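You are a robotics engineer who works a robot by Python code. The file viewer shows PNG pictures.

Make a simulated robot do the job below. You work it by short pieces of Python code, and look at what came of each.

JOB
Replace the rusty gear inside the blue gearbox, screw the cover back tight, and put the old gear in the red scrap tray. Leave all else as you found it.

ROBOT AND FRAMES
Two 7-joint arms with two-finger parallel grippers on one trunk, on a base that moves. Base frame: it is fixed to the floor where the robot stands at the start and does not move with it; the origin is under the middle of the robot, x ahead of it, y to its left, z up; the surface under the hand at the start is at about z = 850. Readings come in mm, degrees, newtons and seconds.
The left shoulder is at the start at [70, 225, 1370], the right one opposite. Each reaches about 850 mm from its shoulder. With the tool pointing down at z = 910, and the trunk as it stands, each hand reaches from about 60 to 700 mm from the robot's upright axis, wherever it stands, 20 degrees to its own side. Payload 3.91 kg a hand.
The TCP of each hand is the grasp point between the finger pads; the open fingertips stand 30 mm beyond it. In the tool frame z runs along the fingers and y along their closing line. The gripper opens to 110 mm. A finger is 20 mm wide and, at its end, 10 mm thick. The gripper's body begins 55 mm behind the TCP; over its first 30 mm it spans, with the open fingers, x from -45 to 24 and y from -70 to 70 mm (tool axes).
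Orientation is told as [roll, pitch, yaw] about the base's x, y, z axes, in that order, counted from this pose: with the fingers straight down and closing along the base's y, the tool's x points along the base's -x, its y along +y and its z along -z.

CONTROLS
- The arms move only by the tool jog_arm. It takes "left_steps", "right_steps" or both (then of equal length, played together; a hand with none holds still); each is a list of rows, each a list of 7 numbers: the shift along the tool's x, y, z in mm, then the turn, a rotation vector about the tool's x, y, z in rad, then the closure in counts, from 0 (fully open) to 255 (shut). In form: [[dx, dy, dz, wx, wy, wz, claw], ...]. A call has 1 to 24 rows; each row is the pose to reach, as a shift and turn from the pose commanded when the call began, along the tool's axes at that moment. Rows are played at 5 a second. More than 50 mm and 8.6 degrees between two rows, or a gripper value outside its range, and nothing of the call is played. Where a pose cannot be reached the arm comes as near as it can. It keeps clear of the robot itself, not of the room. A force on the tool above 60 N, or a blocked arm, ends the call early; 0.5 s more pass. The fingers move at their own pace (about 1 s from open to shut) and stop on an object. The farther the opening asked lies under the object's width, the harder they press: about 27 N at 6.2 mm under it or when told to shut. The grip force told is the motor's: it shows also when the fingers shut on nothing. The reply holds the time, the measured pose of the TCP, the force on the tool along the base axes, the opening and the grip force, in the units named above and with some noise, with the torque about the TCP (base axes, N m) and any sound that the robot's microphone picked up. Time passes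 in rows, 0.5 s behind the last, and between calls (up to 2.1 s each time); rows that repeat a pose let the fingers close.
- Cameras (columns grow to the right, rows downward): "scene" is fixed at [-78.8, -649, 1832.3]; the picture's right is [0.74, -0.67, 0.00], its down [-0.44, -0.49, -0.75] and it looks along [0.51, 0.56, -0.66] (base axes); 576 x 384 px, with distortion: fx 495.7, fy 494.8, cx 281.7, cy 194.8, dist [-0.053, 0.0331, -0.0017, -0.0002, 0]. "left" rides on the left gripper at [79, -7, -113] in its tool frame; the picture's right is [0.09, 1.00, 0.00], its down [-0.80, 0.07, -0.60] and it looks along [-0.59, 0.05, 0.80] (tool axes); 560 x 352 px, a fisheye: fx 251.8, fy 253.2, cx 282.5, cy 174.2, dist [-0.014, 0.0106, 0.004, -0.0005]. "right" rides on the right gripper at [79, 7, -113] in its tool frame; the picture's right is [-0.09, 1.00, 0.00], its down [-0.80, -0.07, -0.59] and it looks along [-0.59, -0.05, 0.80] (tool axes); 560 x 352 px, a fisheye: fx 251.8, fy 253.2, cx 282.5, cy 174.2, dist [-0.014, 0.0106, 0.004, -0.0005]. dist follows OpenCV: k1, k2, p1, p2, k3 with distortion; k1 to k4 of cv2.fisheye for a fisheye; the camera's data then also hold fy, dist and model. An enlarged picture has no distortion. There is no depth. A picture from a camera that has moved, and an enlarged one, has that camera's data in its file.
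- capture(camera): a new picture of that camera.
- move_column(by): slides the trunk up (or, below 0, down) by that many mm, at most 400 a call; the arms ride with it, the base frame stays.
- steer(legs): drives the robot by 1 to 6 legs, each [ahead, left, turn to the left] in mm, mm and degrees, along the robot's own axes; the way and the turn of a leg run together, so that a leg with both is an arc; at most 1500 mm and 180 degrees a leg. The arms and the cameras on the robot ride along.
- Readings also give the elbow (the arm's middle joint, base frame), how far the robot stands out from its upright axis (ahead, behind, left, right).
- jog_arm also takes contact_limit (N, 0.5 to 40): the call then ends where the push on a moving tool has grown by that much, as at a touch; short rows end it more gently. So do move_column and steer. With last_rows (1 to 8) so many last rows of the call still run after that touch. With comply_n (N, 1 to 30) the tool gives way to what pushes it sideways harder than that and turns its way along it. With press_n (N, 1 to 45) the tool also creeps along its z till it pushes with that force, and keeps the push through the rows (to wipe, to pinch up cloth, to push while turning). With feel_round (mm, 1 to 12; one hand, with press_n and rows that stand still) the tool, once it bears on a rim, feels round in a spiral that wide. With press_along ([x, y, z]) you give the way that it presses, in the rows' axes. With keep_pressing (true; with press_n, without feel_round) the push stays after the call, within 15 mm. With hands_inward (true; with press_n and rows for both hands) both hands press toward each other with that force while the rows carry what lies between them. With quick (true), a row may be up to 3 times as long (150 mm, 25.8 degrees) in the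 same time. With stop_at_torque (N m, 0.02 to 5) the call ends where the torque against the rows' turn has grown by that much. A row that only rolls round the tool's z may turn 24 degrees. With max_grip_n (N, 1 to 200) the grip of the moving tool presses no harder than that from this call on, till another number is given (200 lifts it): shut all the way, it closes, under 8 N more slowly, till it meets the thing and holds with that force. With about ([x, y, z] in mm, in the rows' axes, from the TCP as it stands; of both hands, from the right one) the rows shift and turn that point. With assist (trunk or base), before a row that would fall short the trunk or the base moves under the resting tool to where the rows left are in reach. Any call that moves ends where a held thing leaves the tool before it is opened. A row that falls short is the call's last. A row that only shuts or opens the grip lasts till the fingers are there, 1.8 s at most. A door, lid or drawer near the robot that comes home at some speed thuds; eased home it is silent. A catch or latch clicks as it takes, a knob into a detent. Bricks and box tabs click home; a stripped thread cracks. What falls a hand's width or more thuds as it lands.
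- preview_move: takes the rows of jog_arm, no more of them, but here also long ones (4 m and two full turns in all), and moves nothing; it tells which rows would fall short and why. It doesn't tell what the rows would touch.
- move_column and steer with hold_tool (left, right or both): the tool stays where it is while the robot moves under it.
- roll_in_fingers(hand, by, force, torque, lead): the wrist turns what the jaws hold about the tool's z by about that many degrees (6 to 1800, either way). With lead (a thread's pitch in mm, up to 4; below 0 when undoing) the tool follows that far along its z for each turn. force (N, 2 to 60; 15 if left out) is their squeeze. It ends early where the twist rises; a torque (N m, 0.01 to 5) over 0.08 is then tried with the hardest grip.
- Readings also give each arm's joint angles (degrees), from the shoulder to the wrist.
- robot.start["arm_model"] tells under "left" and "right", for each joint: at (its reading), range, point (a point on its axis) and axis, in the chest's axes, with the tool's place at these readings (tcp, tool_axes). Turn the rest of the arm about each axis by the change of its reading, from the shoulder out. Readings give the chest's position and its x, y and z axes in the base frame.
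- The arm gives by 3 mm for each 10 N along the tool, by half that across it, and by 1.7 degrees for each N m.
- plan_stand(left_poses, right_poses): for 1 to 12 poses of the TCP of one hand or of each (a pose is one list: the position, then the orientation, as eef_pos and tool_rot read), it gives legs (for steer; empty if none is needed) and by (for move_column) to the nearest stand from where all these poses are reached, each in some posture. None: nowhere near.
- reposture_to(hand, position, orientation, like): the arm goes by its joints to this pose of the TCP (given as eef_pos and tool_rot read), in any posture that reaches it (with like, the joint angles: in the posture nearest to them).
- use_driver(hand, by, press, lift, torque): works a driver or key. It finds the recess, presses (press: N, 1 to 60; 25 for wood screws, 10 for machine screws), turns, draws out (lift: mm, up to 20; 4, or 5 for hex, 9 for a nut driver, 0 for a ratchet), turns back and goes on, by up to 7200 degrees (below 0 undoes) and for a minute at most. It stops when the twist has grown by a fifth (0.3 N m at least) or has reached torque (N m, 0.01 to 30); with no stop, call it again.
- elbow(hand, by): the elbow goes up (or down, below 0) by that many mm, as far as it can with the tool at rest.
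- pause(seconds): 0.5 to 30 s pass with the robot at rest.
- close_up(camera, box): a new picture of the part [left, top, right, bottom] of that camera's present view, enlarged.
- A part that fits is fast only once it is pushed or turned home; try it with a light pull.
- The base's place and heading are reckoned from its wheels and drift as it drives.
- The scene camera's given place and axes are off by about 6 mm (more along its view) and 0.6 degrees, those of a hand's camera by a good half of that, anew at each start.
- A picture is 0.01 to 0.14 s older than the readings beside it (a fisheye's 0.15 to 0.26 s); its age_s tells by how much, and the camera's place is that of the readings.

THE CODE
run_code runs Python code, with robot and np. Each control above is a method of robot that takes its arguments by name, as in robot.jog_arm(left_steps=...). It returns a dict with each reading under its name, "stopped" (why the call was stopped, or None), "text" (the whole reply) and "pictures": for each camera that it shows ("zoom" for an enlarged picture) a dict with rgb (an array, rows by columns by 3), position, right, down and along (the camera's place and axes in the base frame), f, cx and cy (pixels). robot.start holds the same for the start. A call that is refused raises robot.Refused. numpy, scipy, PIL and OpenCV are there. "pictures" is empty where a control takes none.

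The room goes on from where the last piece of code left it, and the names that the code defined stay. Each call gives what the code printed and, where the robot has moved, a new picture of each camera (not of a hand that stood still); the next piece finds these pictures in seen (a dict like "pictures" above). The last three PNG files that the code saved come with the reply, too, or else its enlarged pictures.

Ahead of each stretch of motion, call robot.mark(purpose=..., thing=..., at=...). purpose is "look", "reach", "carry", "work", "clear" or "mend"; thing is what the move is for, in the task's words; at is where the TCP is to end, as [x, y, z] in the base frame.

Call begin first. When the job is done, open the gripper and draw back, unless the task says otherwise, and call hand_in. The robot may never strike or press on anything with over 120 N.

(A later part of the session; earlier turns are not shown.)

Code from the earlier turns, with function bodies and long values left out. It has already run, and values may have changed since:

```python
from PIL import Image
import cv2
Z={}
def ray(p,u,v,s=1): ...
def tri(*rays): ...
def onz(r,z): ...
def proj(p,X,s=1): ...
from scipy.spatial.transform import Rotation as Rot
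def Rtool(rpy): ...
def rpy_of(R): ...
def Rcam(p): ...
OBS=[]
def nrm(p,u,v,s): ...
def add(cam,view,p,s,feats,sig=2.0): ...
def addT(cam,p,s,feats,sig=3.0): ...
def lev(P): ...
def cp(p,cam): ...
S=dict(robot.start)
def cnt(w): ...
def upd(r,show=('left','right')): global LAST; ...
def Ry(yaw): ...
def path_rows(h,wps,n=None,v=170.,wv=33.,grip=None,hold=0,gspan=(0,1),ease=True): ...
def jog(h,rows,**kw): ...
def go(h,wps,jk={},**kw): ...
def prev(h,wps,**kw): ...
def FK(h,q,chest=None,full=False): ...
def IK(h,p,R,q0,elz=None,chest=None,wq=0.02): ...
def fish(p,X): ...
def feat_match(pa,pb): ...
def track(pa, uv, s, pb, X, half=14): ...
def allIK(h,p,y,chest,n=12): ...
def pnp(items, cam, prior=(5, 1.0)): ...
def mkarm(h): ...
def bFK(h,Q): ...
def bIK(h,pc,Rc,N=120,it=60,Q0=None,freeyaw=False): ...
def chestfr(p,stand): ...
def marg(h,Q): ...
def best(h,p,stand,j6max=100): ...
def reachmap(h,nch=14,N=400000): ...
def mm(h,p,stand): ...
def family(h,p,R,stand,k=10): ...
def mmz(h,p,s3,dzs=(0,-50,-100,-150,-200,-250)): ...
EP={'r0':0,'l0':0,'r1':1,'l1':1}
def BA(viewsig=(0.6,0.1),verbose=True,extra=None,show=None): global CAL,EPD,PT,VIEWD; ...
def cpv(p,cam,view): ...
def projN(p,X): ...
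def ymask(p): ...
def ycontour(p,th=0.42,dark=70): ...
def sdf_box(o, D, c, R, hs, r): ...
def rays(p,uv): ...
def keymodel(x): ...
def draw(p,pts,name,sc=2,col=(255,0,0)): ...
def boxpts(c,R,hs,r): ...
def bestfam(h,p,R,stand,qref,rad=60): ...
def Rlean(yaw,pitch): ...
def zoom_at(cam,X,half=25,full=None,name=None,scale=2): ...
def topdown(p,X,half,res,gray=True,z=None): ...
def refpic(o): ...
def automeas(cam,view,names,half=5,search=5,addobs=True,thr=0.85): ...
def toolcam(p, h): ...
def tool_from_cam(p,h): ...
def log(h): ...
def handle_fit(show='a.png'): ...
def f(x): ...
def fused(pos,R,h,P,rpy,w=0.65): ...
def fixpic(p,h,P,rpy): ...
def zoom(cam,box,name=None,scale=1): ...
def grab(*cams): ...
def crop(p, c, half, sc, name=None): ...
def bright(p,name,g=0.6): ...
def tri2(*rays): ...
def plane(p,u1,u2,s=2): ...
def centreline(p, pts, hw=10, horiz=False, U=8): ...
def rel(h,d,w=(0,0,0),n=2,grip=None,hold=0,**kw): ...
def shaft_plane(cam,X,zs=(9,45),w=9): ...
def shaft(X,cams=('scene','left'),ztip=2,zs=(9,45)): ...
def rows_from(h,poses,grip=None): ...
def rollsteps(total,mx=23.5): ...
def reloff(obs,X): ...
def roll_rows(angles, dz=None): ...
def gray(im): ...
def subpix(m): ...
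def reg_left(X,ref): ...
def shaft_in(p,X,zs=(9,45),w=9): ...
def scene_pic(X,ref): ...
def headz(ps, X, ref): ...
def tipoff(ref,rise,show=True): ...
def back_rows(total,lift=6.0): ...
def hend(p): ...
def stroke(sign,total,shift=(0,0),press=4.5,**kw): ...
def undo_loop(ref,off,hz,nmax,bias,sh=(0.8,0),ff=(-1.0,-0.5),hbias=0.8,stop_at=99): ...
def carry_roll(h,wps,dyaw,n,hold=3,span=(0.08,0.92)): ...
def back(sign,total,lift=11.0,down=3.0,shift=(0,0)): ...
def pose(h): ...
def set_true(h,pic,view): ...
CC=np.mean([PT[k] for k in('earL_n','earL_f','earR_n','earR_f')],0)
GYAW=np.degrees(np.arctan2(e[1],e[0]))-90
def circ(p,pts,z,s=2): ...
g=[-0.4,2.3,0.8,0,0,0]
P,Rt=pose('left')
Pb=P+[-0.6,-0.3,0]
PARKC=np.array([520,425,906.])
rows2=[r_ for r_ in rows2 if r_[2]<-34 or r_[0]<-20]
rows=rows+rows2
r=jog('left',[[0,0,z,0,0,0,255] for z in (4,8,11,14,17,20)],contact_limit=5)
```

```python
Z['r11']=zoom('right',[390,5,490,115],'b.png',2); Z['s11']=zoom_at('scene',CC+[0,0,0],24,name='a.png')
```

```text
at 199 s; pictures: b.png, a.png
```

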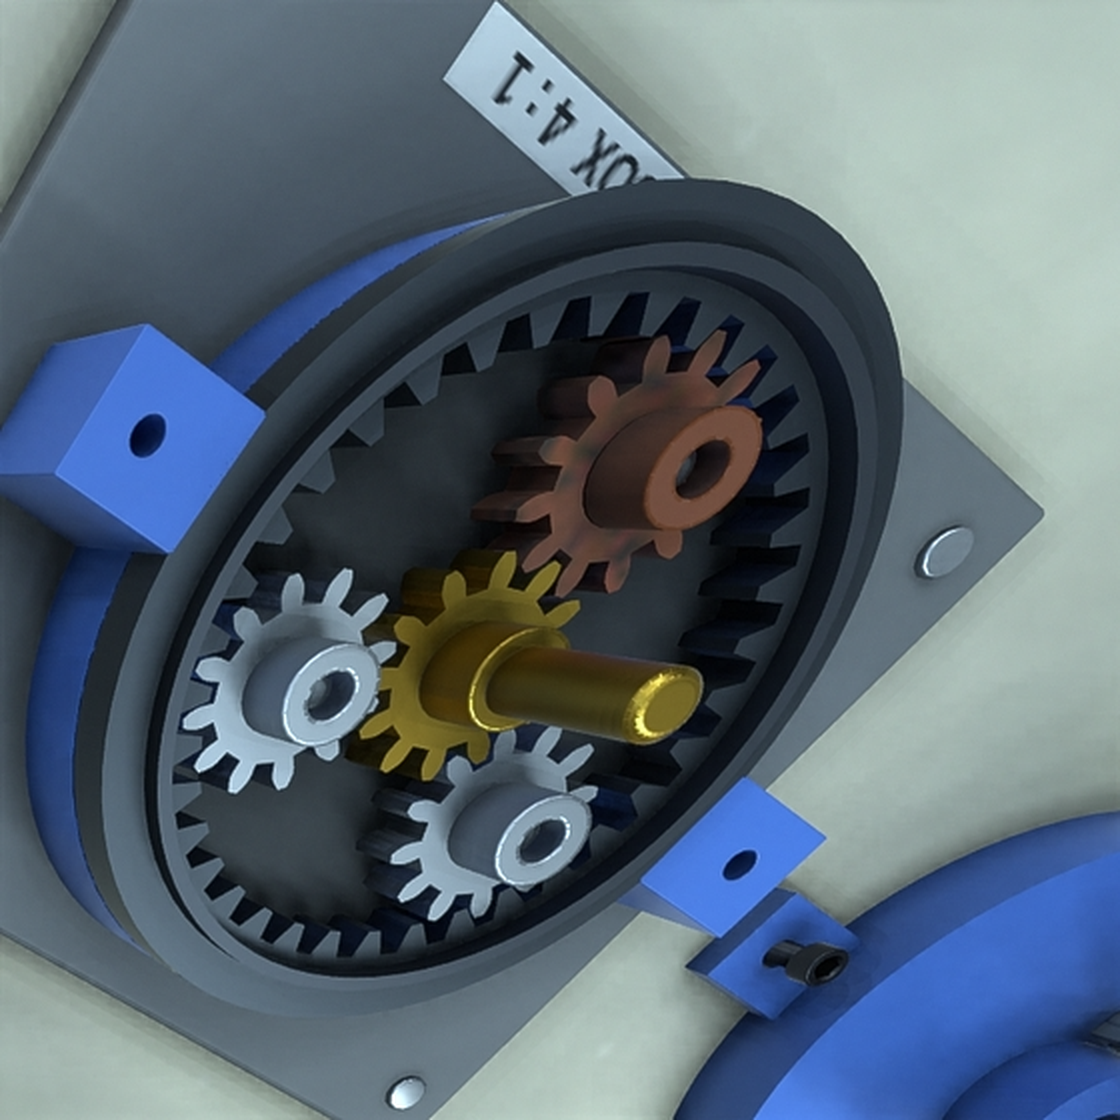

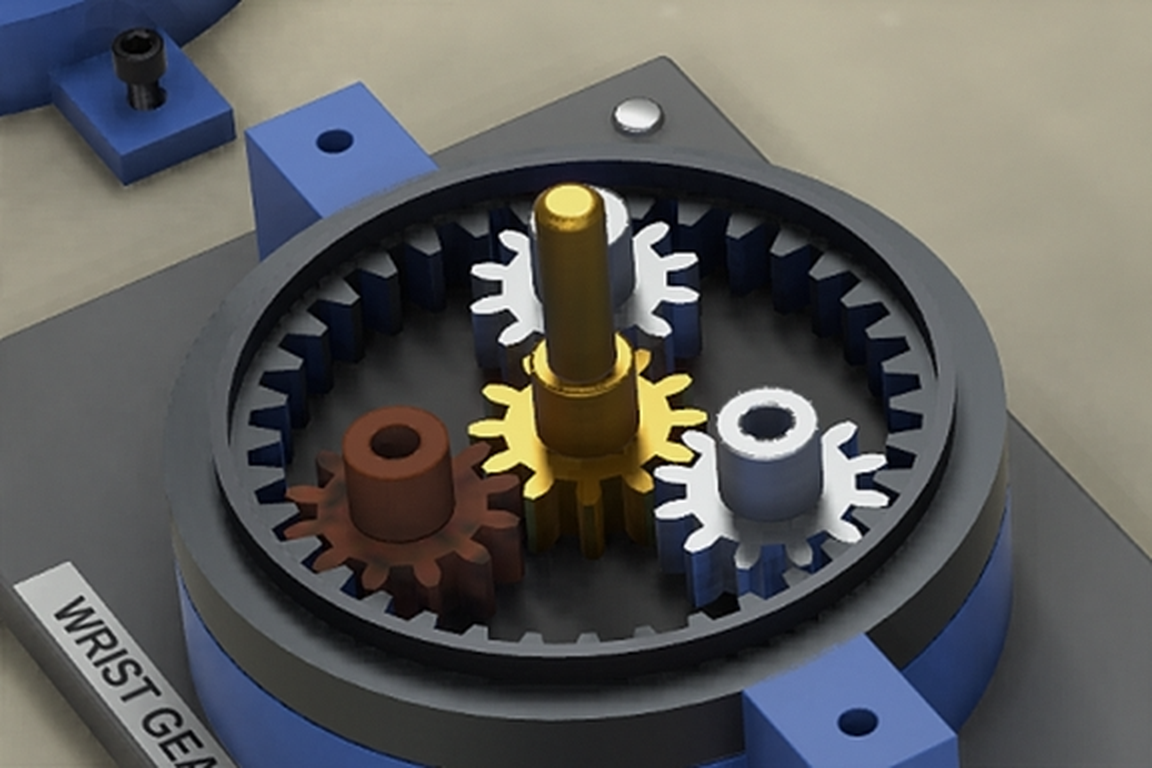

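```python
EP['r11']=2
add('right','r11',Z['r11'],2,dict(holeR=(148,435),holeL=(740,865),rust=(703,468),p2=(331,694),p3=(542,839),rvNL=(945,552),rvFL=(406,1093),lab1=(498,2),lab4=(443,79),shaft=(670,704),lugR_n=(146,324),lugR_f=(56,474),lugL_n=(826,835)),2)
add('scene','s',Z['s11'],2,dict(holeR=(857,721),holeL=(334,141),rust=(395,440),p2=(767,423),rvFL=(638,115),shaft=(570,202),lugL_n=(246,132),lugL_f=(360,82),lugR_f=(956,738),lab2=(13,585),lab3=(70,562)),2.5)
def lev2(P):
    out=lev(P)
    for grp in [['holeR','holeL','lugR_n','lugR_f','lugL_n','lugL_f'],['rust','p2','p3']]:
        g=[P[n][2] for n in grp if n in P]; out+=[(z-np.mean(g))/0.15 for z in g]
    return out
BA(viewsig=(0.7,0.1),extra=lev2,show=['shaft','holeR','holeL','rust','p2','gear','screwL','screwR','lugR_f','lugL_n'])
r11=cpv(Z['r11'],'right','r11'); s11=cp(Z['s11'],'scene')
print('p3',onz(ray(r11,542,839,2),PT['rust'][2]))
for z in (899,901,903,905):
    print(z,'rust tips',circ(r11,[(663,335),(722,331),(759,361),(597,379),(541,449),(518,518),(523,567),(560,596),(611,592),(668,555)],z))
ZT=902.5
print('sun',circ(r11,[(510,551),(558,563),(579,602),(450,572),(399,625),(361,731),(383,772),(427,781)],ZT))
print('spigot outer',[circ(s11,[(210,440),(956,400),(560,657),(600,157)],z) for z in (905,907,909)])
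```

```text
cost 48.9 n 256
scene [ 1.19  0.05  2.89  0.3   0.2  -0.22] [2.69 2.63 2.16 0.11 0.12 0.08]
left [ 1.21 -1.57 -3.17  0.41  0.25  0.2 ] [0.17 0.35 0.89 0.08 0.06 0.05]
right [ 2.87  1.34  0.59 -0.27  0.23 -0.04] [0.25 0.36 0.88 0.1  0.08 0.06]
tool [  9.71  30.01  55.63  23.05 -63.41  25.31  46.11  23.84   6.64 -87.29]
epochs [[-0.33 -0.54 -0.06]
 [-0.06 -0.25 -0.03]]
l0 [-0.06 -0.6   0.12  0.02 -0.04  0.03]
l1 [ 0.37  0.22 -0.61  0.02  0.05  0.06]
l4 [-0.87  0.31 -0.07  0.02  0.05 -0.01]
l7 [ 1.31 -0.2   0.54  0.01 -0.13 -0.01]
r0 [ 0.05  0.59 -0.49  0.    0.01 -0.04]
r1 [-0.37 -0.22  0.12  0.    0.02  0.03]
r11 [ 0.12 -0.29  0.14  0.11 -0.02  0.04]
r4 [-0.52  0.09 -0.07 -0.01  0.03  0.01]
r7 [ 0.14  0.12  0.29  0.02 -0.02 -0.05]
gear [780.1 181.4 876.9] [0.7 0.6 1. ]
holeL [499.2 258.5 902.6] [0.7 0.8 1. ]
holeR [476.4  84.2 902.6] [0.6 0.6 1. ]
lugL_n [488.8 270.9 902.6] [0.7 0.8 1. ]
lugR_f [486.5  71.1 902.5] [0.6 0.6 1. ]
p2 [501.4 137.6 917.1] [0.6 0.7 1.1]
rust [452.1 175.7 917.1] [0.6 0.7 1.1]
screwL [499.4 258.1 916.9] [0.6 0.5 0.9]
screwR [476.7  83.5 916.9] [0.6 0.6 0.9]
shaft [487.8 170.8 952.4] [0.6 0.4 0.9]
[('l0', 'kNL', array([2.1, 1.7])), ('Tright', 'ff_p', array([-0.2, -2.5]))]
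p3 [509.4 199.  917.1]
899 rust tips (array([451.34, 177.91]), np.float64(20.31), np.float64(0.7))
901 rust tips (array([451.84, 176.41]), np.float64(20.17), np.float64(0.7))
903 rust tips (array([452.35, 174.91]), np.float64(20.03), np.float64(0.69))
905 rust tips (array([452.86, 173.41]), np.float64(19.89), np.float64(0.69))
sun (array([488.28, 170.98]), np.float64(20.27), np.float64(0.56))
spigot outer [(array([489.53, 173.62]), np.float64(63.09), np.float64(0.62)), (array([488.3 , 171.84]), np.float64(62.95), np.float64(0.61)), (array([487.08, 170.07]), np.float64(62.82), np.float64(0.61))]
at 199 s; pictures: none, as the robot has not moved
```

```python
robot.mark(purpose='clear',thing='gearbox cover',at=[520,420,960])
jog('left',[[0,0,1.0,0,0,0,255],[0,0,1.0,0,0,0,cnt(50)]])
COVERP=(np.array(S['left_eef_pos']),list(S['left_tool_rot']))
P,Rt=pose('left'); RU=PT['rust'].copy(); YG=-24
rows=path_rows('left',[(P+[0,0,30],Rt),(P+[-8,-35,80],-88),((RU[0]+12,RU[1]+70,1010),-42),((RU[0],RU[1],998),YG)],v=180,wv=36,grip=cnt(29),gspan=(0.35,0.9),hold=3)
r=robot.preview_move(left_steps=rows); print(len(rows),r['text'])
if 'every row' in r['text'] and len(rows)<=24:
    robot.mark(purpose='reach',thing='rusty gear',at=[452,176,935])
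    jog('left',rows); grab('left','right','scene')
    Z['l12']=zoom('left',[195,40,375,205],'a.png',2)
```

```text
t 199.8 stopped None
  left [519.0, 424.3, 903.3] [-0.1, -0.3, -97.4] F [0.4, 0.0, -0.2] T [0.0, 0.01, 0.01] w 49.5 g 0.0 q [81.3, 57.4, -120.7, 100.7, -53.0, -11.1, 40.1]
   left joints allow a turn about the tool's z of [220.0, -140.0]
   stops so far 1
17 every row is in reach
t 204.2 stopped None
  left [453.3, 176.4, 996.3] [0.2, 0.4, -24.1] F [0.4, 0.0, 0.5] T [0.01, -0.01, 0.01] w 28.8 g 0.0 q [85.8, 20.8, -108.9, 109.1, -72.3, -10.4, 159.9]
   left_mean force [0.04, 0.03, -0.14]
   right_mean force [-0.06, -0.17, -0.6]
   left joints allow a turn about the tool's z of [350.0, -10.0]
   stops so far 1
at 204 s; pictures: scene, left, a.png
```

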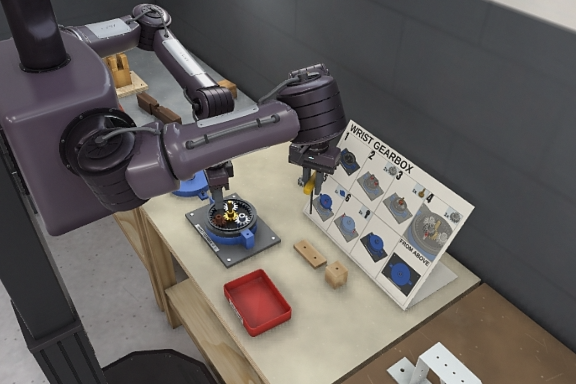

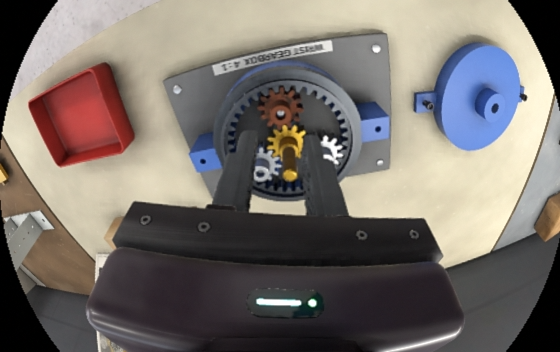

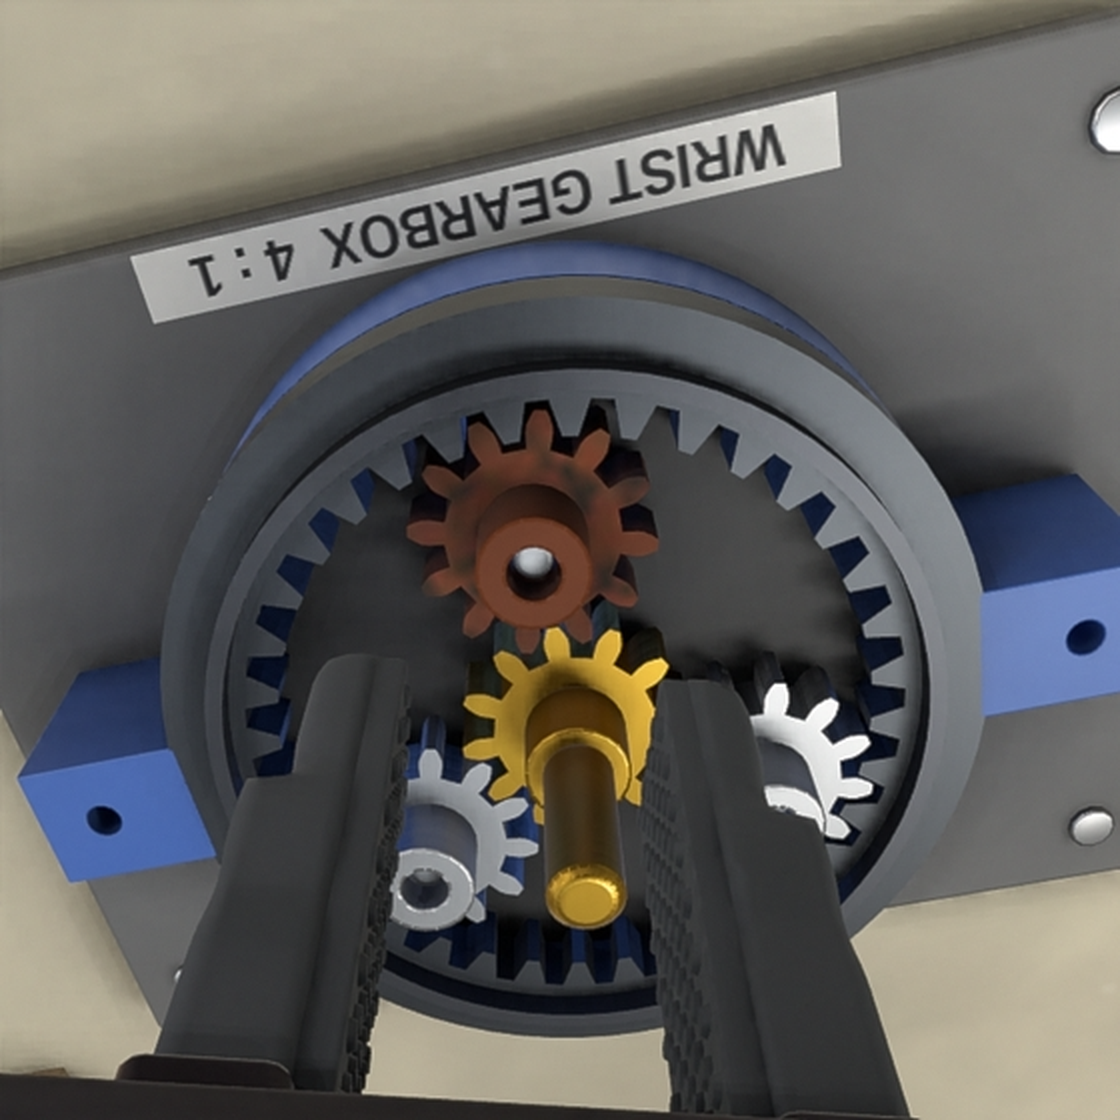

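```python
EP['l12']=2
add('left','l12',Z['l12'],2,dict(holeR=(104,820),holeL=(1086,637),rust=(535,572),p2=(427,889),rvFL=(1092,826),lab1=(130,256),lab2=(836,92),lab3=(841,166),lab4=(154,324),shaft=(586,902),lugR_n=(18,777),lugR_f=(71,882)),2)
for o in OBS:
    if 'pic' not in o: o['pic']=refpic(o)
BA(viewsig=(0.7,0.1),extra=lev2,show=['shaft','holeR','holeL','rust','p2','gear'])
set_true('left',Z['l12'],'l12')
def polar(p,c,z,rs,n=720):
    th=np.arange(n)*2*np.pi/n; G=np.stack([c[0]+np.outer(rs,np.cos(th)),c[1]+np.outer(rs,np.sin(th)),np.full((len(rs),n),z)],-1)
    u=projN(p,G.reshape(-1,3)).astype(np.float32).reshape(len(rs),n,2)
    return cv2.remap(p['rgb'],u[...,0],u[...,1],cv2.INTER_CUBIC).astype(np.float32),th
def tips_phase(p,pts,z,s=2):
    Q=np.array([(lambda o,d:o+d*(z-o[2])/d[2])(*ray(p,u,v,s)) for u,v in pts])[:,:2]
    c,r,e=circ(p,pts,z,s); a=np.arctan2(Q[:,1]-c[1],Q[:,0]-c[0]); m=np.exp(12j*a).mean()
    return c,r,e,round(np.degrees(np.angle(m))/12%30,2),round(abs(m),2)
l12=cpv(Z['l12'],'left','l12')
for z in (902,902.6,903.5): print(z,tips_phase(l12,[(539,409),(603,429),(648,480),(658,544),(634,603),(527,653),(465,636),(423,591),(406,529),(424,468),(473,423)],z),tips_phase(l12,[(552,627),(616,629),(667,661),(498,651),(464,698),(462,751),(492,797)],z))
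zz=cpv(zoom_at('left',PT['rust']+[0,0,-14],38),'left','l12'); TD0=topdown(zz,np.r_[PT['rust'][:2],902.6],32,0.06,gray=False); Image.fromarray((255*(TD0/255.)**0.7).astype(np.uint8)).save('a.png')
```

```text
cost 55.6 n 280
scene [ 0.47 -0.24  2.75  0.29  0.22 -0.22] [2.61 2.59 2.13 0.11 0.11 0.08]
left [ 1.17 -1.62 -2.98  0.39  0.26  0.21] [0.17 0.34 0.88 0.08 0.06 0.05]
right [ 2.96  1.33  0.8  -0.26  0.21 -0.04] [0.24 0.36 0.87 0.09 0.08 0.05]
tool [  9.7   30.01  55.56  22.75 -63.06  25.4   46.28  23.45   6.67 -86.98]
epochs [[-0.33 -0.12 -0.07]
 [-0.07  0.15 -0.04]]
l0 [-0.04 -0.61  0.15  0.02 -0.04  0.03]
l1 [ 0.4   0.24 -0.55  0.02  0.06  0.06]
l12 [-0.18 -1.75 -0.27 -0.03 -0.03 -0.04]
l4 [-0.83  0.54 -0.08  0.02  0.05 -0.02]
l7 [ 1.47  0.15  0.49  0.03 -0.13 -0.02]
r0 [ 0.04  0.61 -0.46  0.01  0.02 -0.04]
r1 [-0.4  -0.24  0.12  0.    0.03  0.03]
r11 [ 0.18 -0.06  0.27  0.11 -0.01  0.04]
r4 [-0.49  0.2  -0.04  0.    0.03  0.01]
r7 [ 0.16  0.31  0.33  0.04 -0.02 -0.05]
gear [780.3 181.7 876.7] [0.7 0.6 1. ]
holeL [499.4 258.8 902.4] [0.6 0.6 0.9]
holeR [476.5  84.5 902.4] [0.5 0.5 0.9]
p2 [501.7 138.5 916.3] [0.6 0.5 0.9]
rust [452.2 176.5 916.4] [0.6 0.5 0.9]
shaft [488.  171.2 952.3] [0.5 0.4 0.8]
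[('l0', 'kNL', array([2.1, 1.7])), ('Tright', 'ff_p', array([-0.2, -2.5]))]
left true [453.26 174.69 995.48] [  0.3    0.34 -24.12] read [453.3, 176.4, 996.3] [0.2, 0.4, -24.1]
902 (array([452.12, 176.22]), np.float64(20.34), np.float64(0.23), np.float64(7.45), np.float64(0.99)) (array([487.9 , 171.62]), np.float64(20.4), np.float64(0.18), np.float64(22.25), np.float64(0.99))
902.6 (array([451.9, 176.3]), np.float64(20.28), np.float64(0.23), np.float64(7.45), np.float64(0.99)) (array([487.58, 171.71]), np.float64(20.34), np.float64(0.18), np.float64(22.25), np.float64(0.99))
903.5 (array([451.57, 176.41]), np.float64(20.2), np.float64(0.23), np.float64(7.45), np.float64(0.99)) (array([487.1 , 171.84]), np.float64(20.25), np.float64(0.18), np.float64(22.25), np.float64(0.99))
at 204 s; pictures: a.png
```

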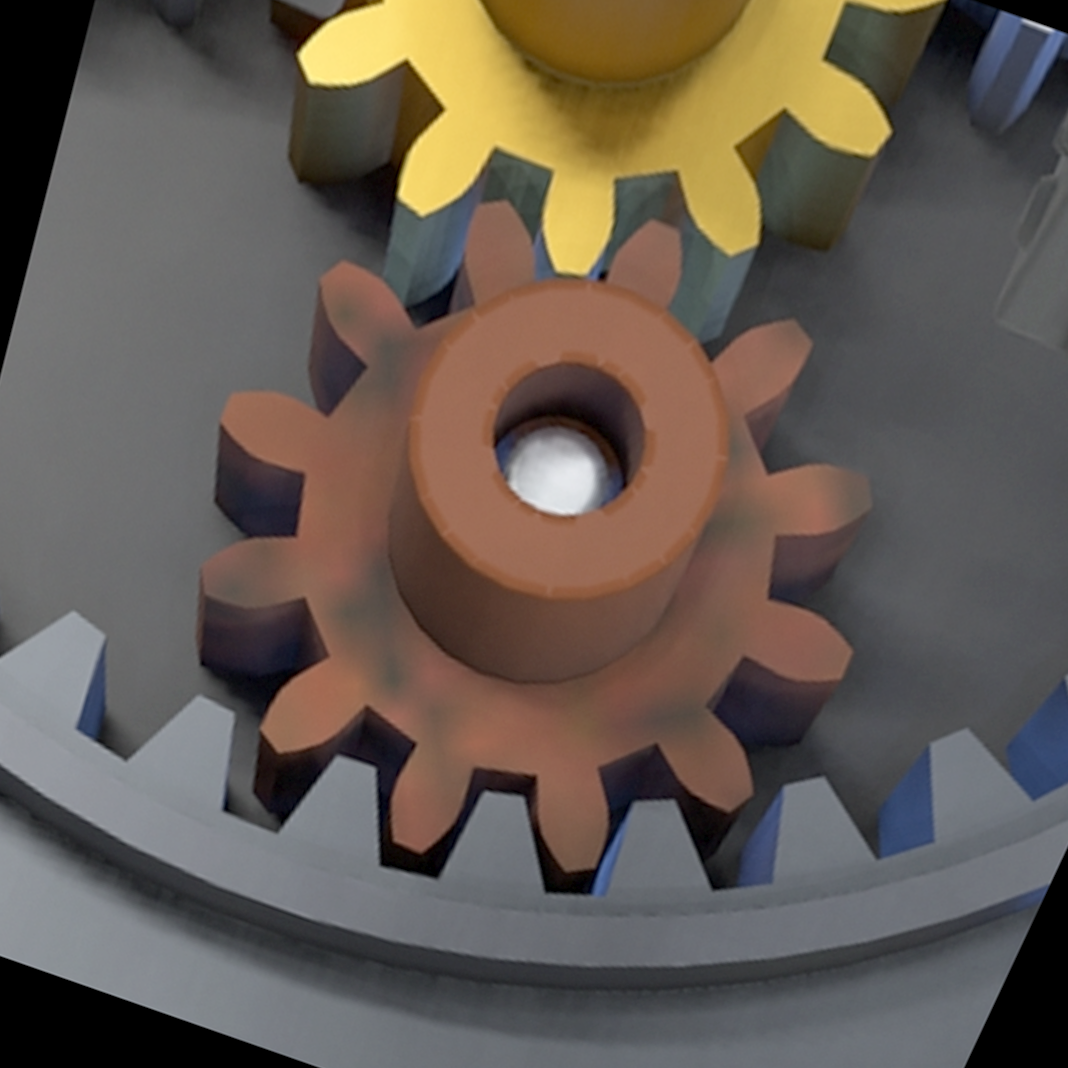

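```python
PIN=np.array([452.1,176.35]); PHASE=7.45
rows=path_rows('left',[(np.r_[PIN,960],YG-1),(np.r_[PIN,935.0],YG-1)],v=80,grip=cnt(25.5),gspan=(0,0.4),hold=3)
r=robot.preview_move(left_steps=rows); print(len(rows),r['text'])
if 'every row' in r['text']:
    jog('left',rows); grab('left','right','scene')
    Z['l13']=zoom('left',[215,60,345,205],'a.png',2); Z['s13']=zoom_at('scene',np.r_[PIN,915],18,name='b.png')
```

```text
9 every row is in reach
t 206.1 stopped None
  left [452.8, 175.5, 935.1] [0.2, 0.0, -24.5] F [-0.2, 0.8, 0.5] T [-0.02, 0.0, 0.01] w 25.5 g 0.0 q [79.0, 19.1, -112.9, 102.2, -66.1, -16.0, 153.9]
   left_mean force [0.32, 0.01, -0.27]
   right_mean force [-0.11, -0.12, -0.5]
   left joints allow a turn about the tool's z of [340.0, -20.0]
   stops so far 1
at 206 s; pictures: scene, left, a.png, b.png
```

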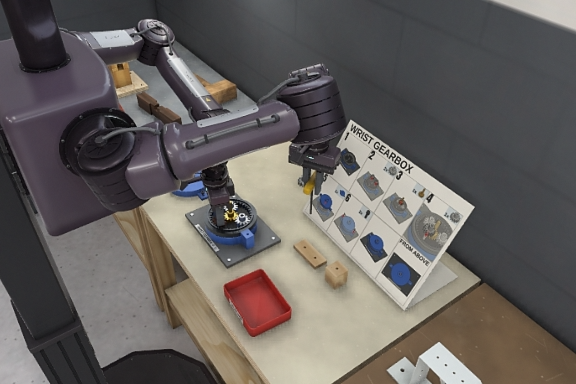

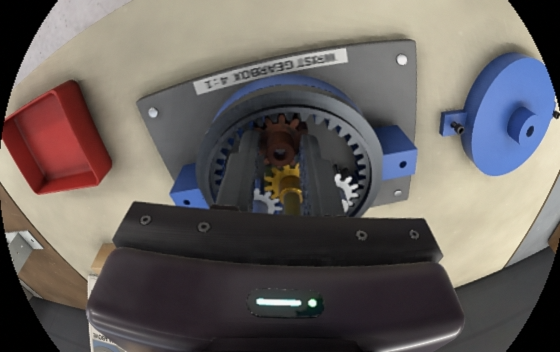

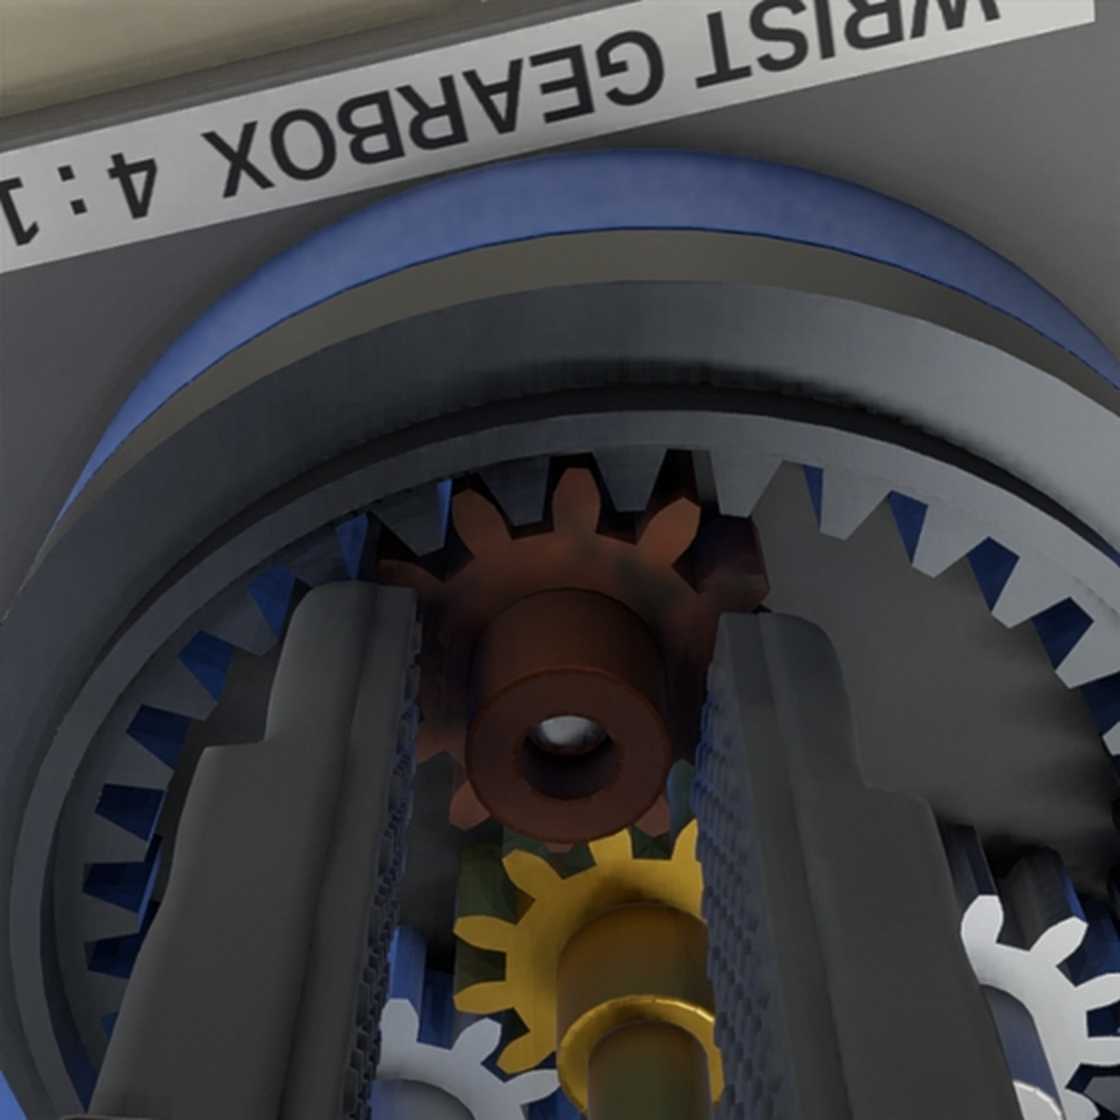

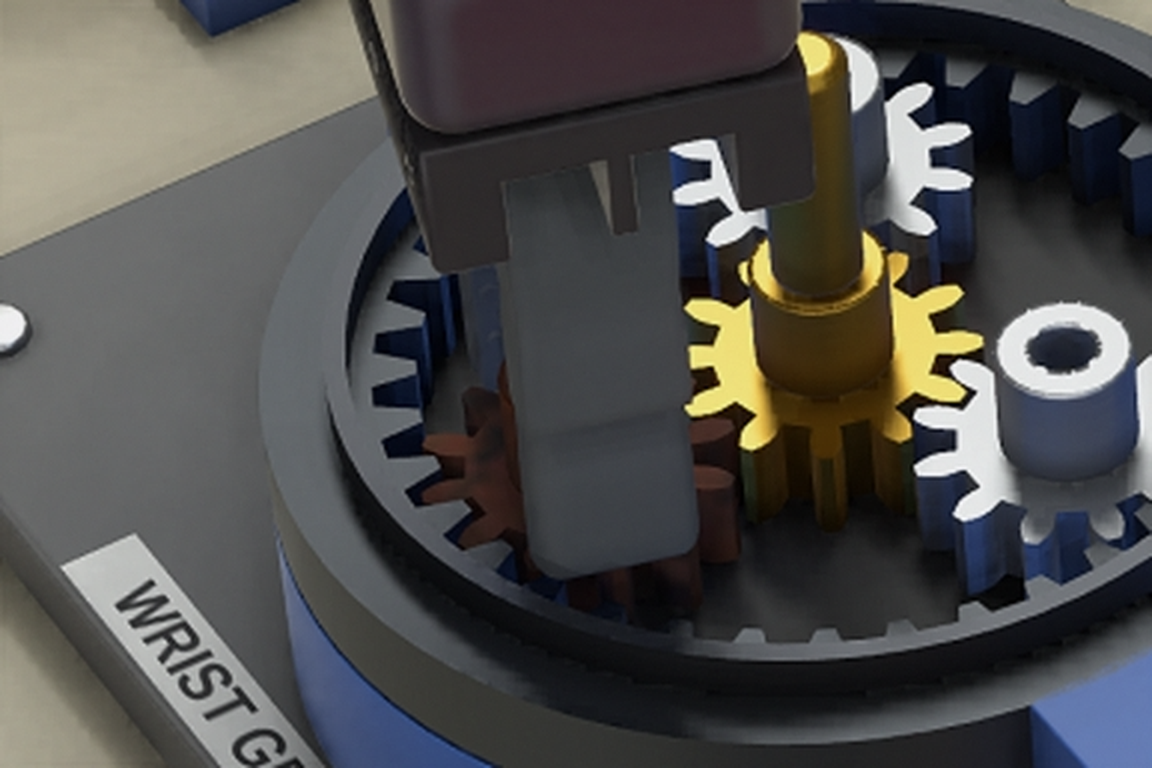

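```python
t13=toolcam(Z['l13'],'left')
for z in (17,18,19,20): print(z,circ(t13,[(466,752),(669,758),(570,670),(565,843)],z))
c,_,_=circ(t13,[(466,752),(669,758),(570,670),(565,843)],18.5)
g=[float(np.clip(c[0],-1,1))*0.5,float(c[1]),0.3,0,0,0]; print(g)
robot.mark(purpose='reach',thing='rusty gear',at=[452,176,935])
jog('left',[g+[cnt(22)],g+[255],g+[255]])
robot.mark(purpose='carry',thing='rusty gear to the red scrap tray',at=[378,-50,905])
r=jog('left',[[0,0,-z,0,0,0,255] for z in (4,9,14,19,24,29)],contact_limit=10)
grab('left','right','scene')
Z['l14']=zoom('left',[215,60,345,205],'a.png',2); Z['s14']=zoom_at('scene',np.r_[PIN,915],22,name='b.png')
```

```text
17 (array([1.17, 0.58]), np.float64(8.71), np.float64(0.01))
18 (array([0.56, 0.63]), np.float64(8.78), np.float64(0.01))
19 (array([-0.06,  0.68]), np.float64(8.84), np.float64(0.01))
20 (array([-0.68,  0.73]), np.float64(8.91), np.float64(0.01))
[0.125, 0.65, 0.3, 0, 0, 0]
t 207.1 stopped None
  left [452.8, 175.6, 934.8] [-0.1, 0.1, -24.9] F [-0.2, -1.6, 0.2] T [-0.04, 0.02, 0.02] w 16.5 g 26.8 q [79.0, 19.4, -113.0, 102.3, -65.9, -15.9, 153.3]
   left_mean force [-0.2, -1.57, 0.05]
   right_mean force [-0.04, -0.24, -0.69]
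   left joints allow a turn about the tool's z of [340.0, -20.0]
   stops so far 1
t 208.8 stopped None
  left [453.3, 177.3, 964.3] [0.2, 0.1, -24.8] F [0.3, 0.5, -0.6] T [0.0, 0.01, 0.01] w 15.9 g 27.1 q [83.0, 20.3, -111.4, 106.4, -68.9, -13.3, 156.7]
   left joints allow a turn about the tool's z of [340.0, -20.0]
   stops so far 1
at 209 s; pictures: scene, left, a.png, b.png
```

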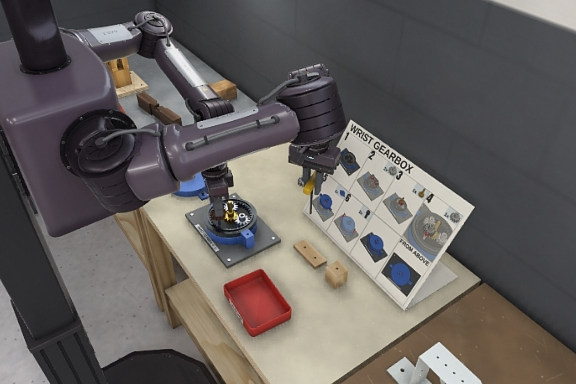

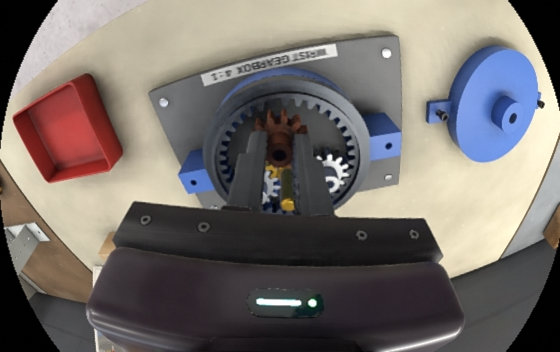

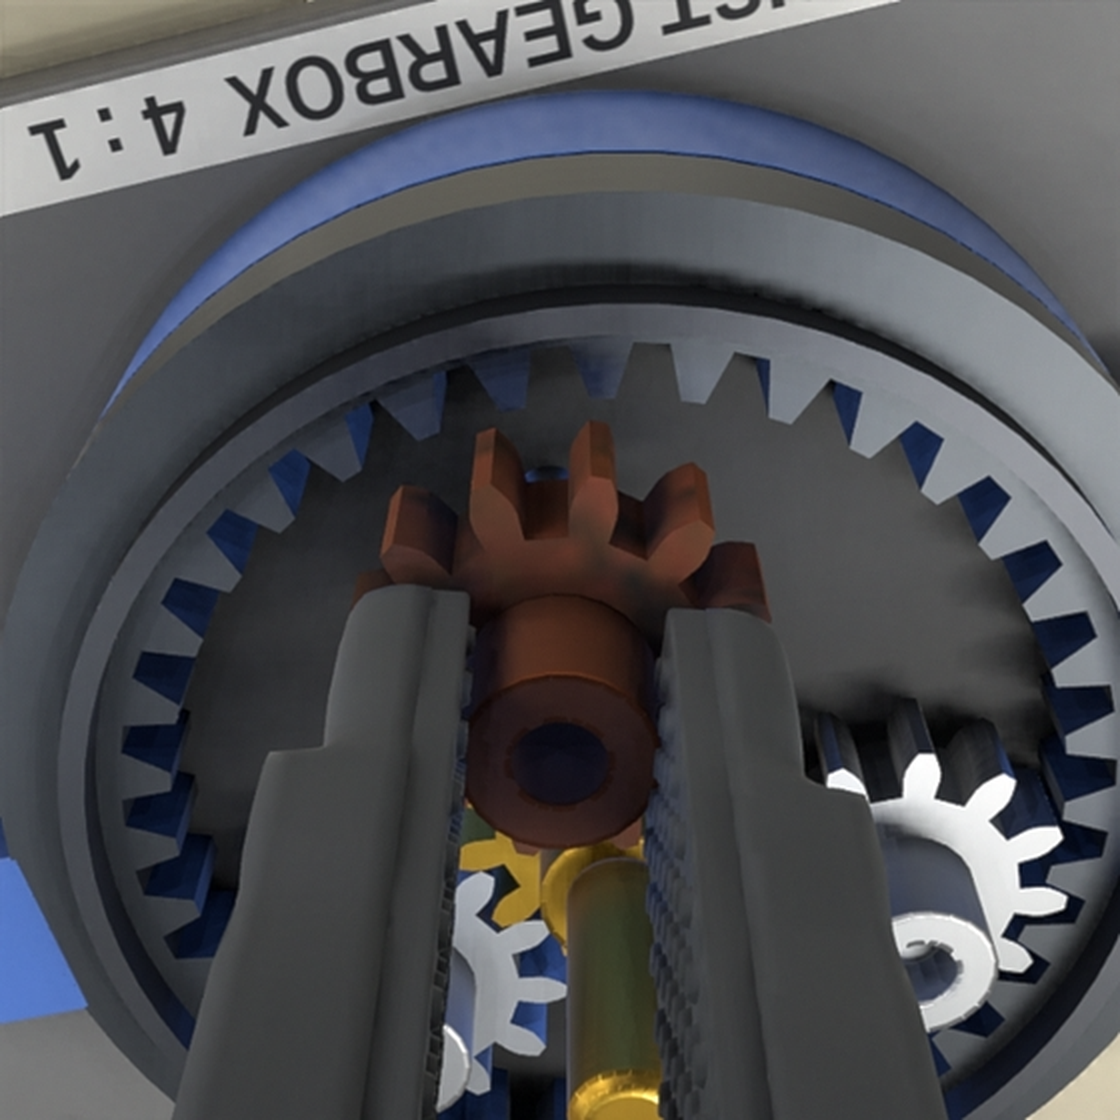

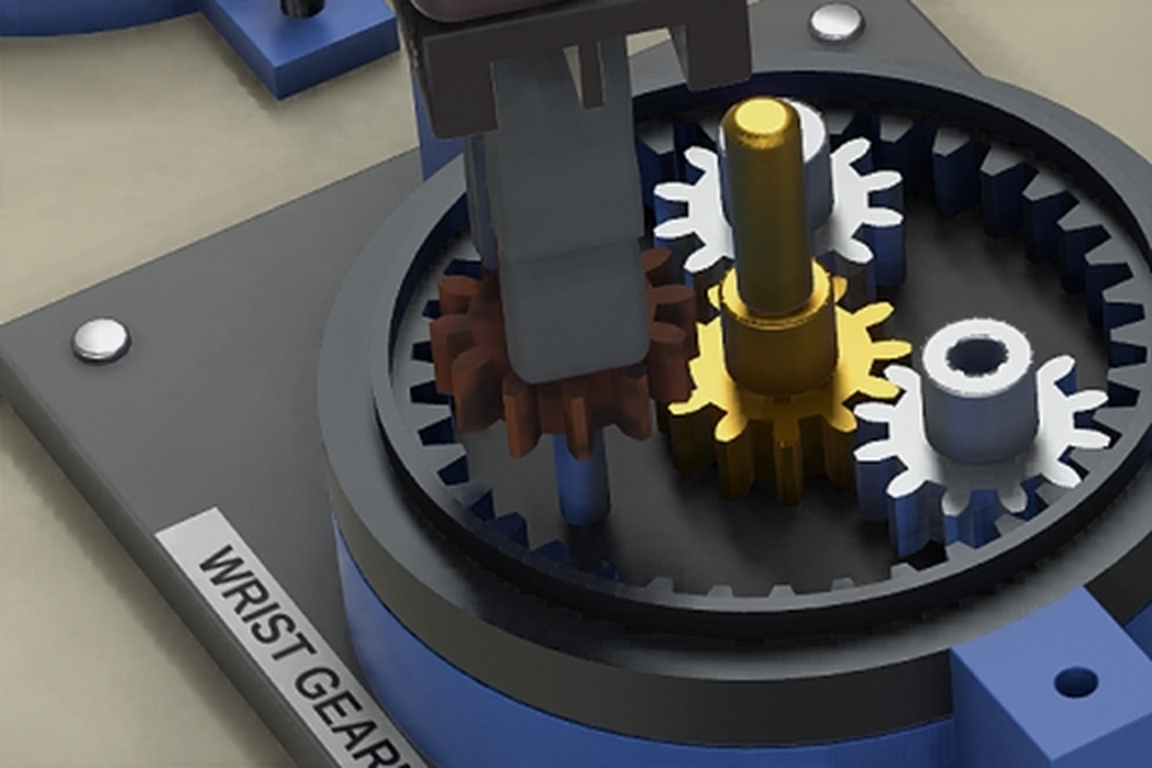

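```python
P,Rt=pose('left'); TY=np.array([376,-48,897.])
for lean in (0,5,8,12):
    Rf=Rot.from_euler('x',-lean,degrees=True).as_matrix()@Ry(-45); 
    rows=path_rows('left',[(P+[-8,-10,14],Rt),((415,70,982),Rot.from_euler('x',-lean/2,degrees=True).as_matrix()@Ry(-36)),(TY+[2,12,62],Rf),(TY+[0,0,12],Rf)],v=170)
    P0,R0_=pose('left'); last=list(rows[-1]); last[:3]=map(float,R0_.T@(TY+[0,0,-6]-P0))
    r=robot.preview_move(left_steps=rows+[last]); print(lean,Rf[:,2].round(2),len(rows),r['text'])
    if 'every row' in r['text']: break
if 'every row' in r['text']:
    r=jog('left',rows)
    if not r['stopped']:
        P,Rt=pose('left'); dn=Rt.T@np.array([0,0,-1.])
        r=jog('left',[[*map(float,dn*z),0,0,0,255] for z in (3,6,9,12,15,18)],contact_limit=3)
    grab('left','right','scene'); zoom_at('scene',TY+[0,-10,-20],45,name='a.png')
```

```text
0 [ 0.  0. -1.] 11 left hand would fall short: row 9, 10, 11, 12 (row 9: the arm would meet the robot's body; short by 19.0 mm and 0.0 degrees; the last pose is in reach with the trunk moved by -550.0 mm; with assist the robot looks for a place from which the rows are in reach)
5 [ 0.   -0.09 -1.  ] 11 left hand would fall short: row 11 (row 11: the arm would meet the robot's body; short by 4.0 mm and 0.0 degrees; the last pose is in reach with the trunk moved by -50.0 mm; with assist the robot looks for a place from which the rows are in reach)
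8 [ 0.   -0.14 -0.99] 11 every row is in reach
t 212.0 stopped None
  left [375.0, -46.9, 909.5] [-5.7, -6.1, -44.7] F [0.1, 0.3, 0.2] T [0.0, -0.02, 0.0] w 15.9 g 26.9 q [68.0, -16.1, -109.7, 72.9, -62.3, -17.5, 139.0]
   left joints allow a turn about the tool's z of [50.0, -60.0]
   stops so far 1
t 213.5 stopped stopped in row 5 (left hand): the force on the tool changed by as much as was asked; the commanded pose now lies on the row's line, as far along as the tool got
  left [374.5, -47.7, 900.8] [-5.7, -6.0, -44.8] F [0.5, 0.1, -1.1] T [-0.01, 0.03, 0.0] w 15.9 g 26.9 q [67.0, -16.6, -110.4, 71.3, -61.4, -17.6, 137.9]
   left joints allow a turn about the tool's z of [40.0, -60.0]
   stops so far 1
   stopped in row 5 (left hand) the force on the tool changed by as much as was asked; the commanded pose now lies on the row's line, as far along as the tool got
at 214 s; pictures: scene, left, a.png
```

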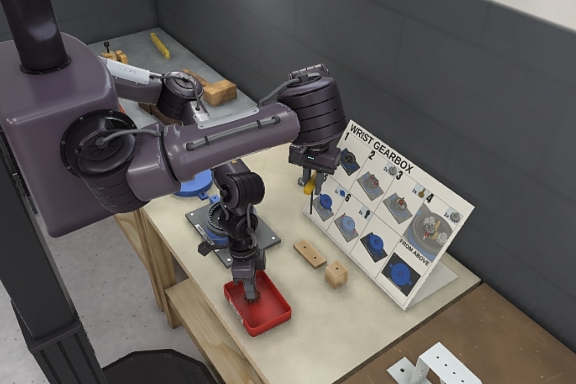

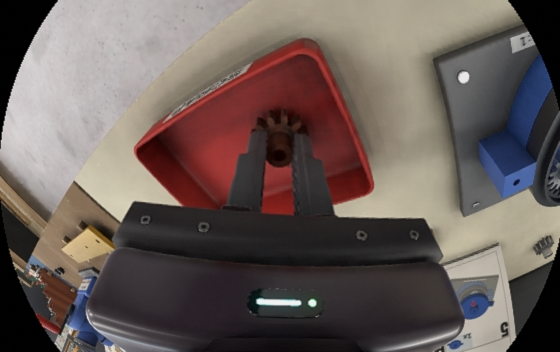

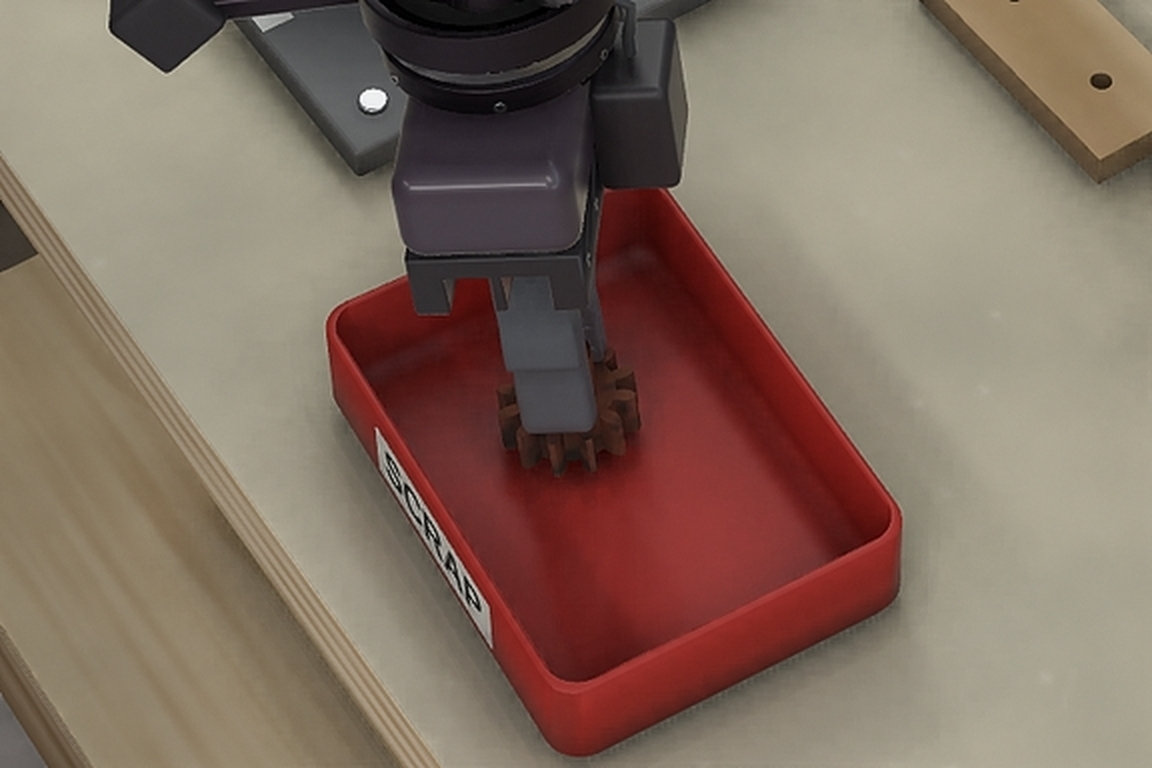

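```python
lg=cpv(Z['l1_gear'],'left','l1')
for z in (862,862.7,863.5): print(z,tips_phase(lg,[(346,492),(388,445),(467,429),(571,449),(659,503),(714,578),(720,641),(676,691),(602,703),(358,556)],z))
print(PT['gear'],S['chest position'])
STN=(83.9+2,174.4-2,-6.3)
for dz,ths in ((5,(12,15,18,21)),(-60,(8,12,15)),(-120,(5,8,12))):
    for th in ths:
        R=Rlean(-20,-th); a_=bestfam('left',np.array([780,182,865.])-30*R[:,2],R,(*STN,dz),[80,10,-110,50,-60,-10,120]); a2=bestfam('left',np.array([770,185,915.])-30*R[:,2],R,(*STN,dz),[80,10,-110,50,-60,-10,120])
        R=Rlean(-27,-th); b_=bestfam('left',np.array([452,176,905.])-30*R[:,2],R,(*STN,dz),[85,19,-113,102,-66,-16,150]); c_=bestfam('left',np.array([452,176,975.])-30*R[:,2],R,(*STN,dz),[85,19,-113,102,-66,-16,150])
        print(dz,th,a_ and a_[:2],a2 and a2[0],'|',b_ and b_[:2],c_ and c_[:2])
```

```text
862 (array([780.36, 182.09]), np.float64(20.12), np.float64(0.36), np.float64(2.3), np.float64(0.96))
862.7 (array([779.78, 182.65]), np.float64(20.09), np.float64(0.36), np.float64(2.29), np.float64(0.96))
863.5 (array([779.12, 183.3 ]), np.float64(20.05), np.float64(0.36), np.float64(2.3), np.float64(0.96))
[780.28325834 181.65778833 876.69011885] [93.6, 171.3, 1377.0]
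5 12 None 19 | (27, [81, 22, -119, 111, -56, -29, 153]) (23, [95, 21, -120, 120, -60, -20, 164])
5 15 (3, [62, -7, -37, 5, -35, -41, 43]) 26 | (28, [80, 24, -118, 113, -55, -34, 152]) (22, [92, 23, -117, 122, -62, -26, 163])
5 18 (17, [72, -5, -129, 21, -40, 16, 123]) 30 | (29, [77, 26, -117, 114, -54, -40, 149]) (20, [89, 25, -115, 123, -63, -32, 162])
5 21 (24, [68, 1, -104, 27, -44, -3, 104]) 34 | (28, [67, 32, -108, 115, -55, -48, 141]) (19, [85, 27, -113, 124, -64, -37, 161])
-60 8 (2, [69, -7, -27, 4, -41, -55, 42]) 18 | (25, [97, 19, -121, 117, -59, -14, 164]) (20, [108, 21, -117, 124, -63, -5, 169])
-60 12 (16, [80, -7, -131, 22, -50, 25, 122]) 25 | (24, [95, 21, -120, 120, -59, -21, 164]) (17, [104, 23, -114, 126, -66, -12, 169])
-60 15 (22, [78, 0, -110, 28, -55, 6, 111]) 29 | (22, [92, 23, -118, 121, -61, -27, 163]) (16, [102, 25, -112, 128, -67, -17, 170])
-120 5 (1, [75, -7, -23, 3, -50, -63, 48]) 14 | (23, [108, 19, -119, 121, -60, -1, 168]) (19, [118, 22, -114, 125, -64, 10, 170])
-120 8 (12, [85, -10, -134, 17, -59, 35, 119]) 20 | (21, [106, 21, -117, 123, -63, -6, 168]) (17, [115, 23, -111, 127, -67, 5, 171])
-120 12 (22, [87, 0, -117, 33, -60, 16, 117]) 24 | (18, [103, 23, -115, 125, -65, -13, 169]) (13, [111, 26, -107, 129, -70, -2, 172])
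at 214 s; pictures: none, as the robot has not moved
```

```python
P,Rt=pose('left'); LEAN=18.; YP=-5.
Rp=Rlean(YP,-LEAN); GP=np.array([780.2,181.9,862.6+4.6])-30*Rp[:,2]; print(GP)
robot.mark(purpose='clear',thing='rusty gear',at=[378,-40,965])
jog('left',[[0,0,0,0,0,0,cnt(32)]])
P,Rt=pose('left')
wps=[(P+[0,4,38],Rt),((395,30,1000),Rlean(-38,-3)),((490,160,1022),Rlean(-27,-9)),((660,195,1000),Rlean(-12,-16)),(GP+[-8,1,42],Rp)]
rows=path_rows('left',wps,v=200,hold=3)
P0,R0_=pose('left'); last=list(rows[-1]); last[:3]=map(float,R0_.T@(GP-P0))
r=robot.preview_move(left_steps=rows[:-2]+[last]); print(len(rows),r['text'])
if 'every row' in r['text'] and len(rows)<=24:
    robot.mark(purpose='reach',thing='new gear',at=GP.round(0).tolist())
    jog('left',rows); grab('left','right','scene')
    Z['l15']=zoom_at('left',PT['gear']+[0,0,-10],42,name='a.png'); Z['s15']=zoom_at('scene',np.r_[PIN,905],22,name='b.png')
```

```text
[770.96476726 182.70797817 895.73169549]
t 214.2 stopped None
  left [374.1, -47.5, 902.5] [-5.7, -6.0, -44.8] F [-0.3, 0.0, 0.3] T [-0.02, 0.02, 0.02] w 32.6 g 0.0 q [67.0, -16.6, -110.4, 71.3, -61.5, -17.6, 138.0]
   left_mean force [-0.18, 0.01, -0.4]
   right_mean force [0.0, 0.09, -0.22]
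   left joints allow a turn about the tool's z of [40.0, -60.0]
   stops so far 1
20 every row is in reach
t 218.9 stopped None
  left [762.7, 181.0, 935.8] [-0.2, -17.7, -5.3] F [0.0, 0.3, -0.2] T [0.0, 0.04, -0.02] w 32.6 g 0.0 q [76.2, 3.3, -108.9, 37.3, -52.9, -4.6, 129.4]
   left_mean force [0.14, 0.02, 0.08]
   right_mean force [0.13, -0.05, -0.43]
   left joints allow a turn about the tool's z of [330.0, -180.0]
   stops so far 1
at 219 s; pictures: scene, left, a.png, b.png
```

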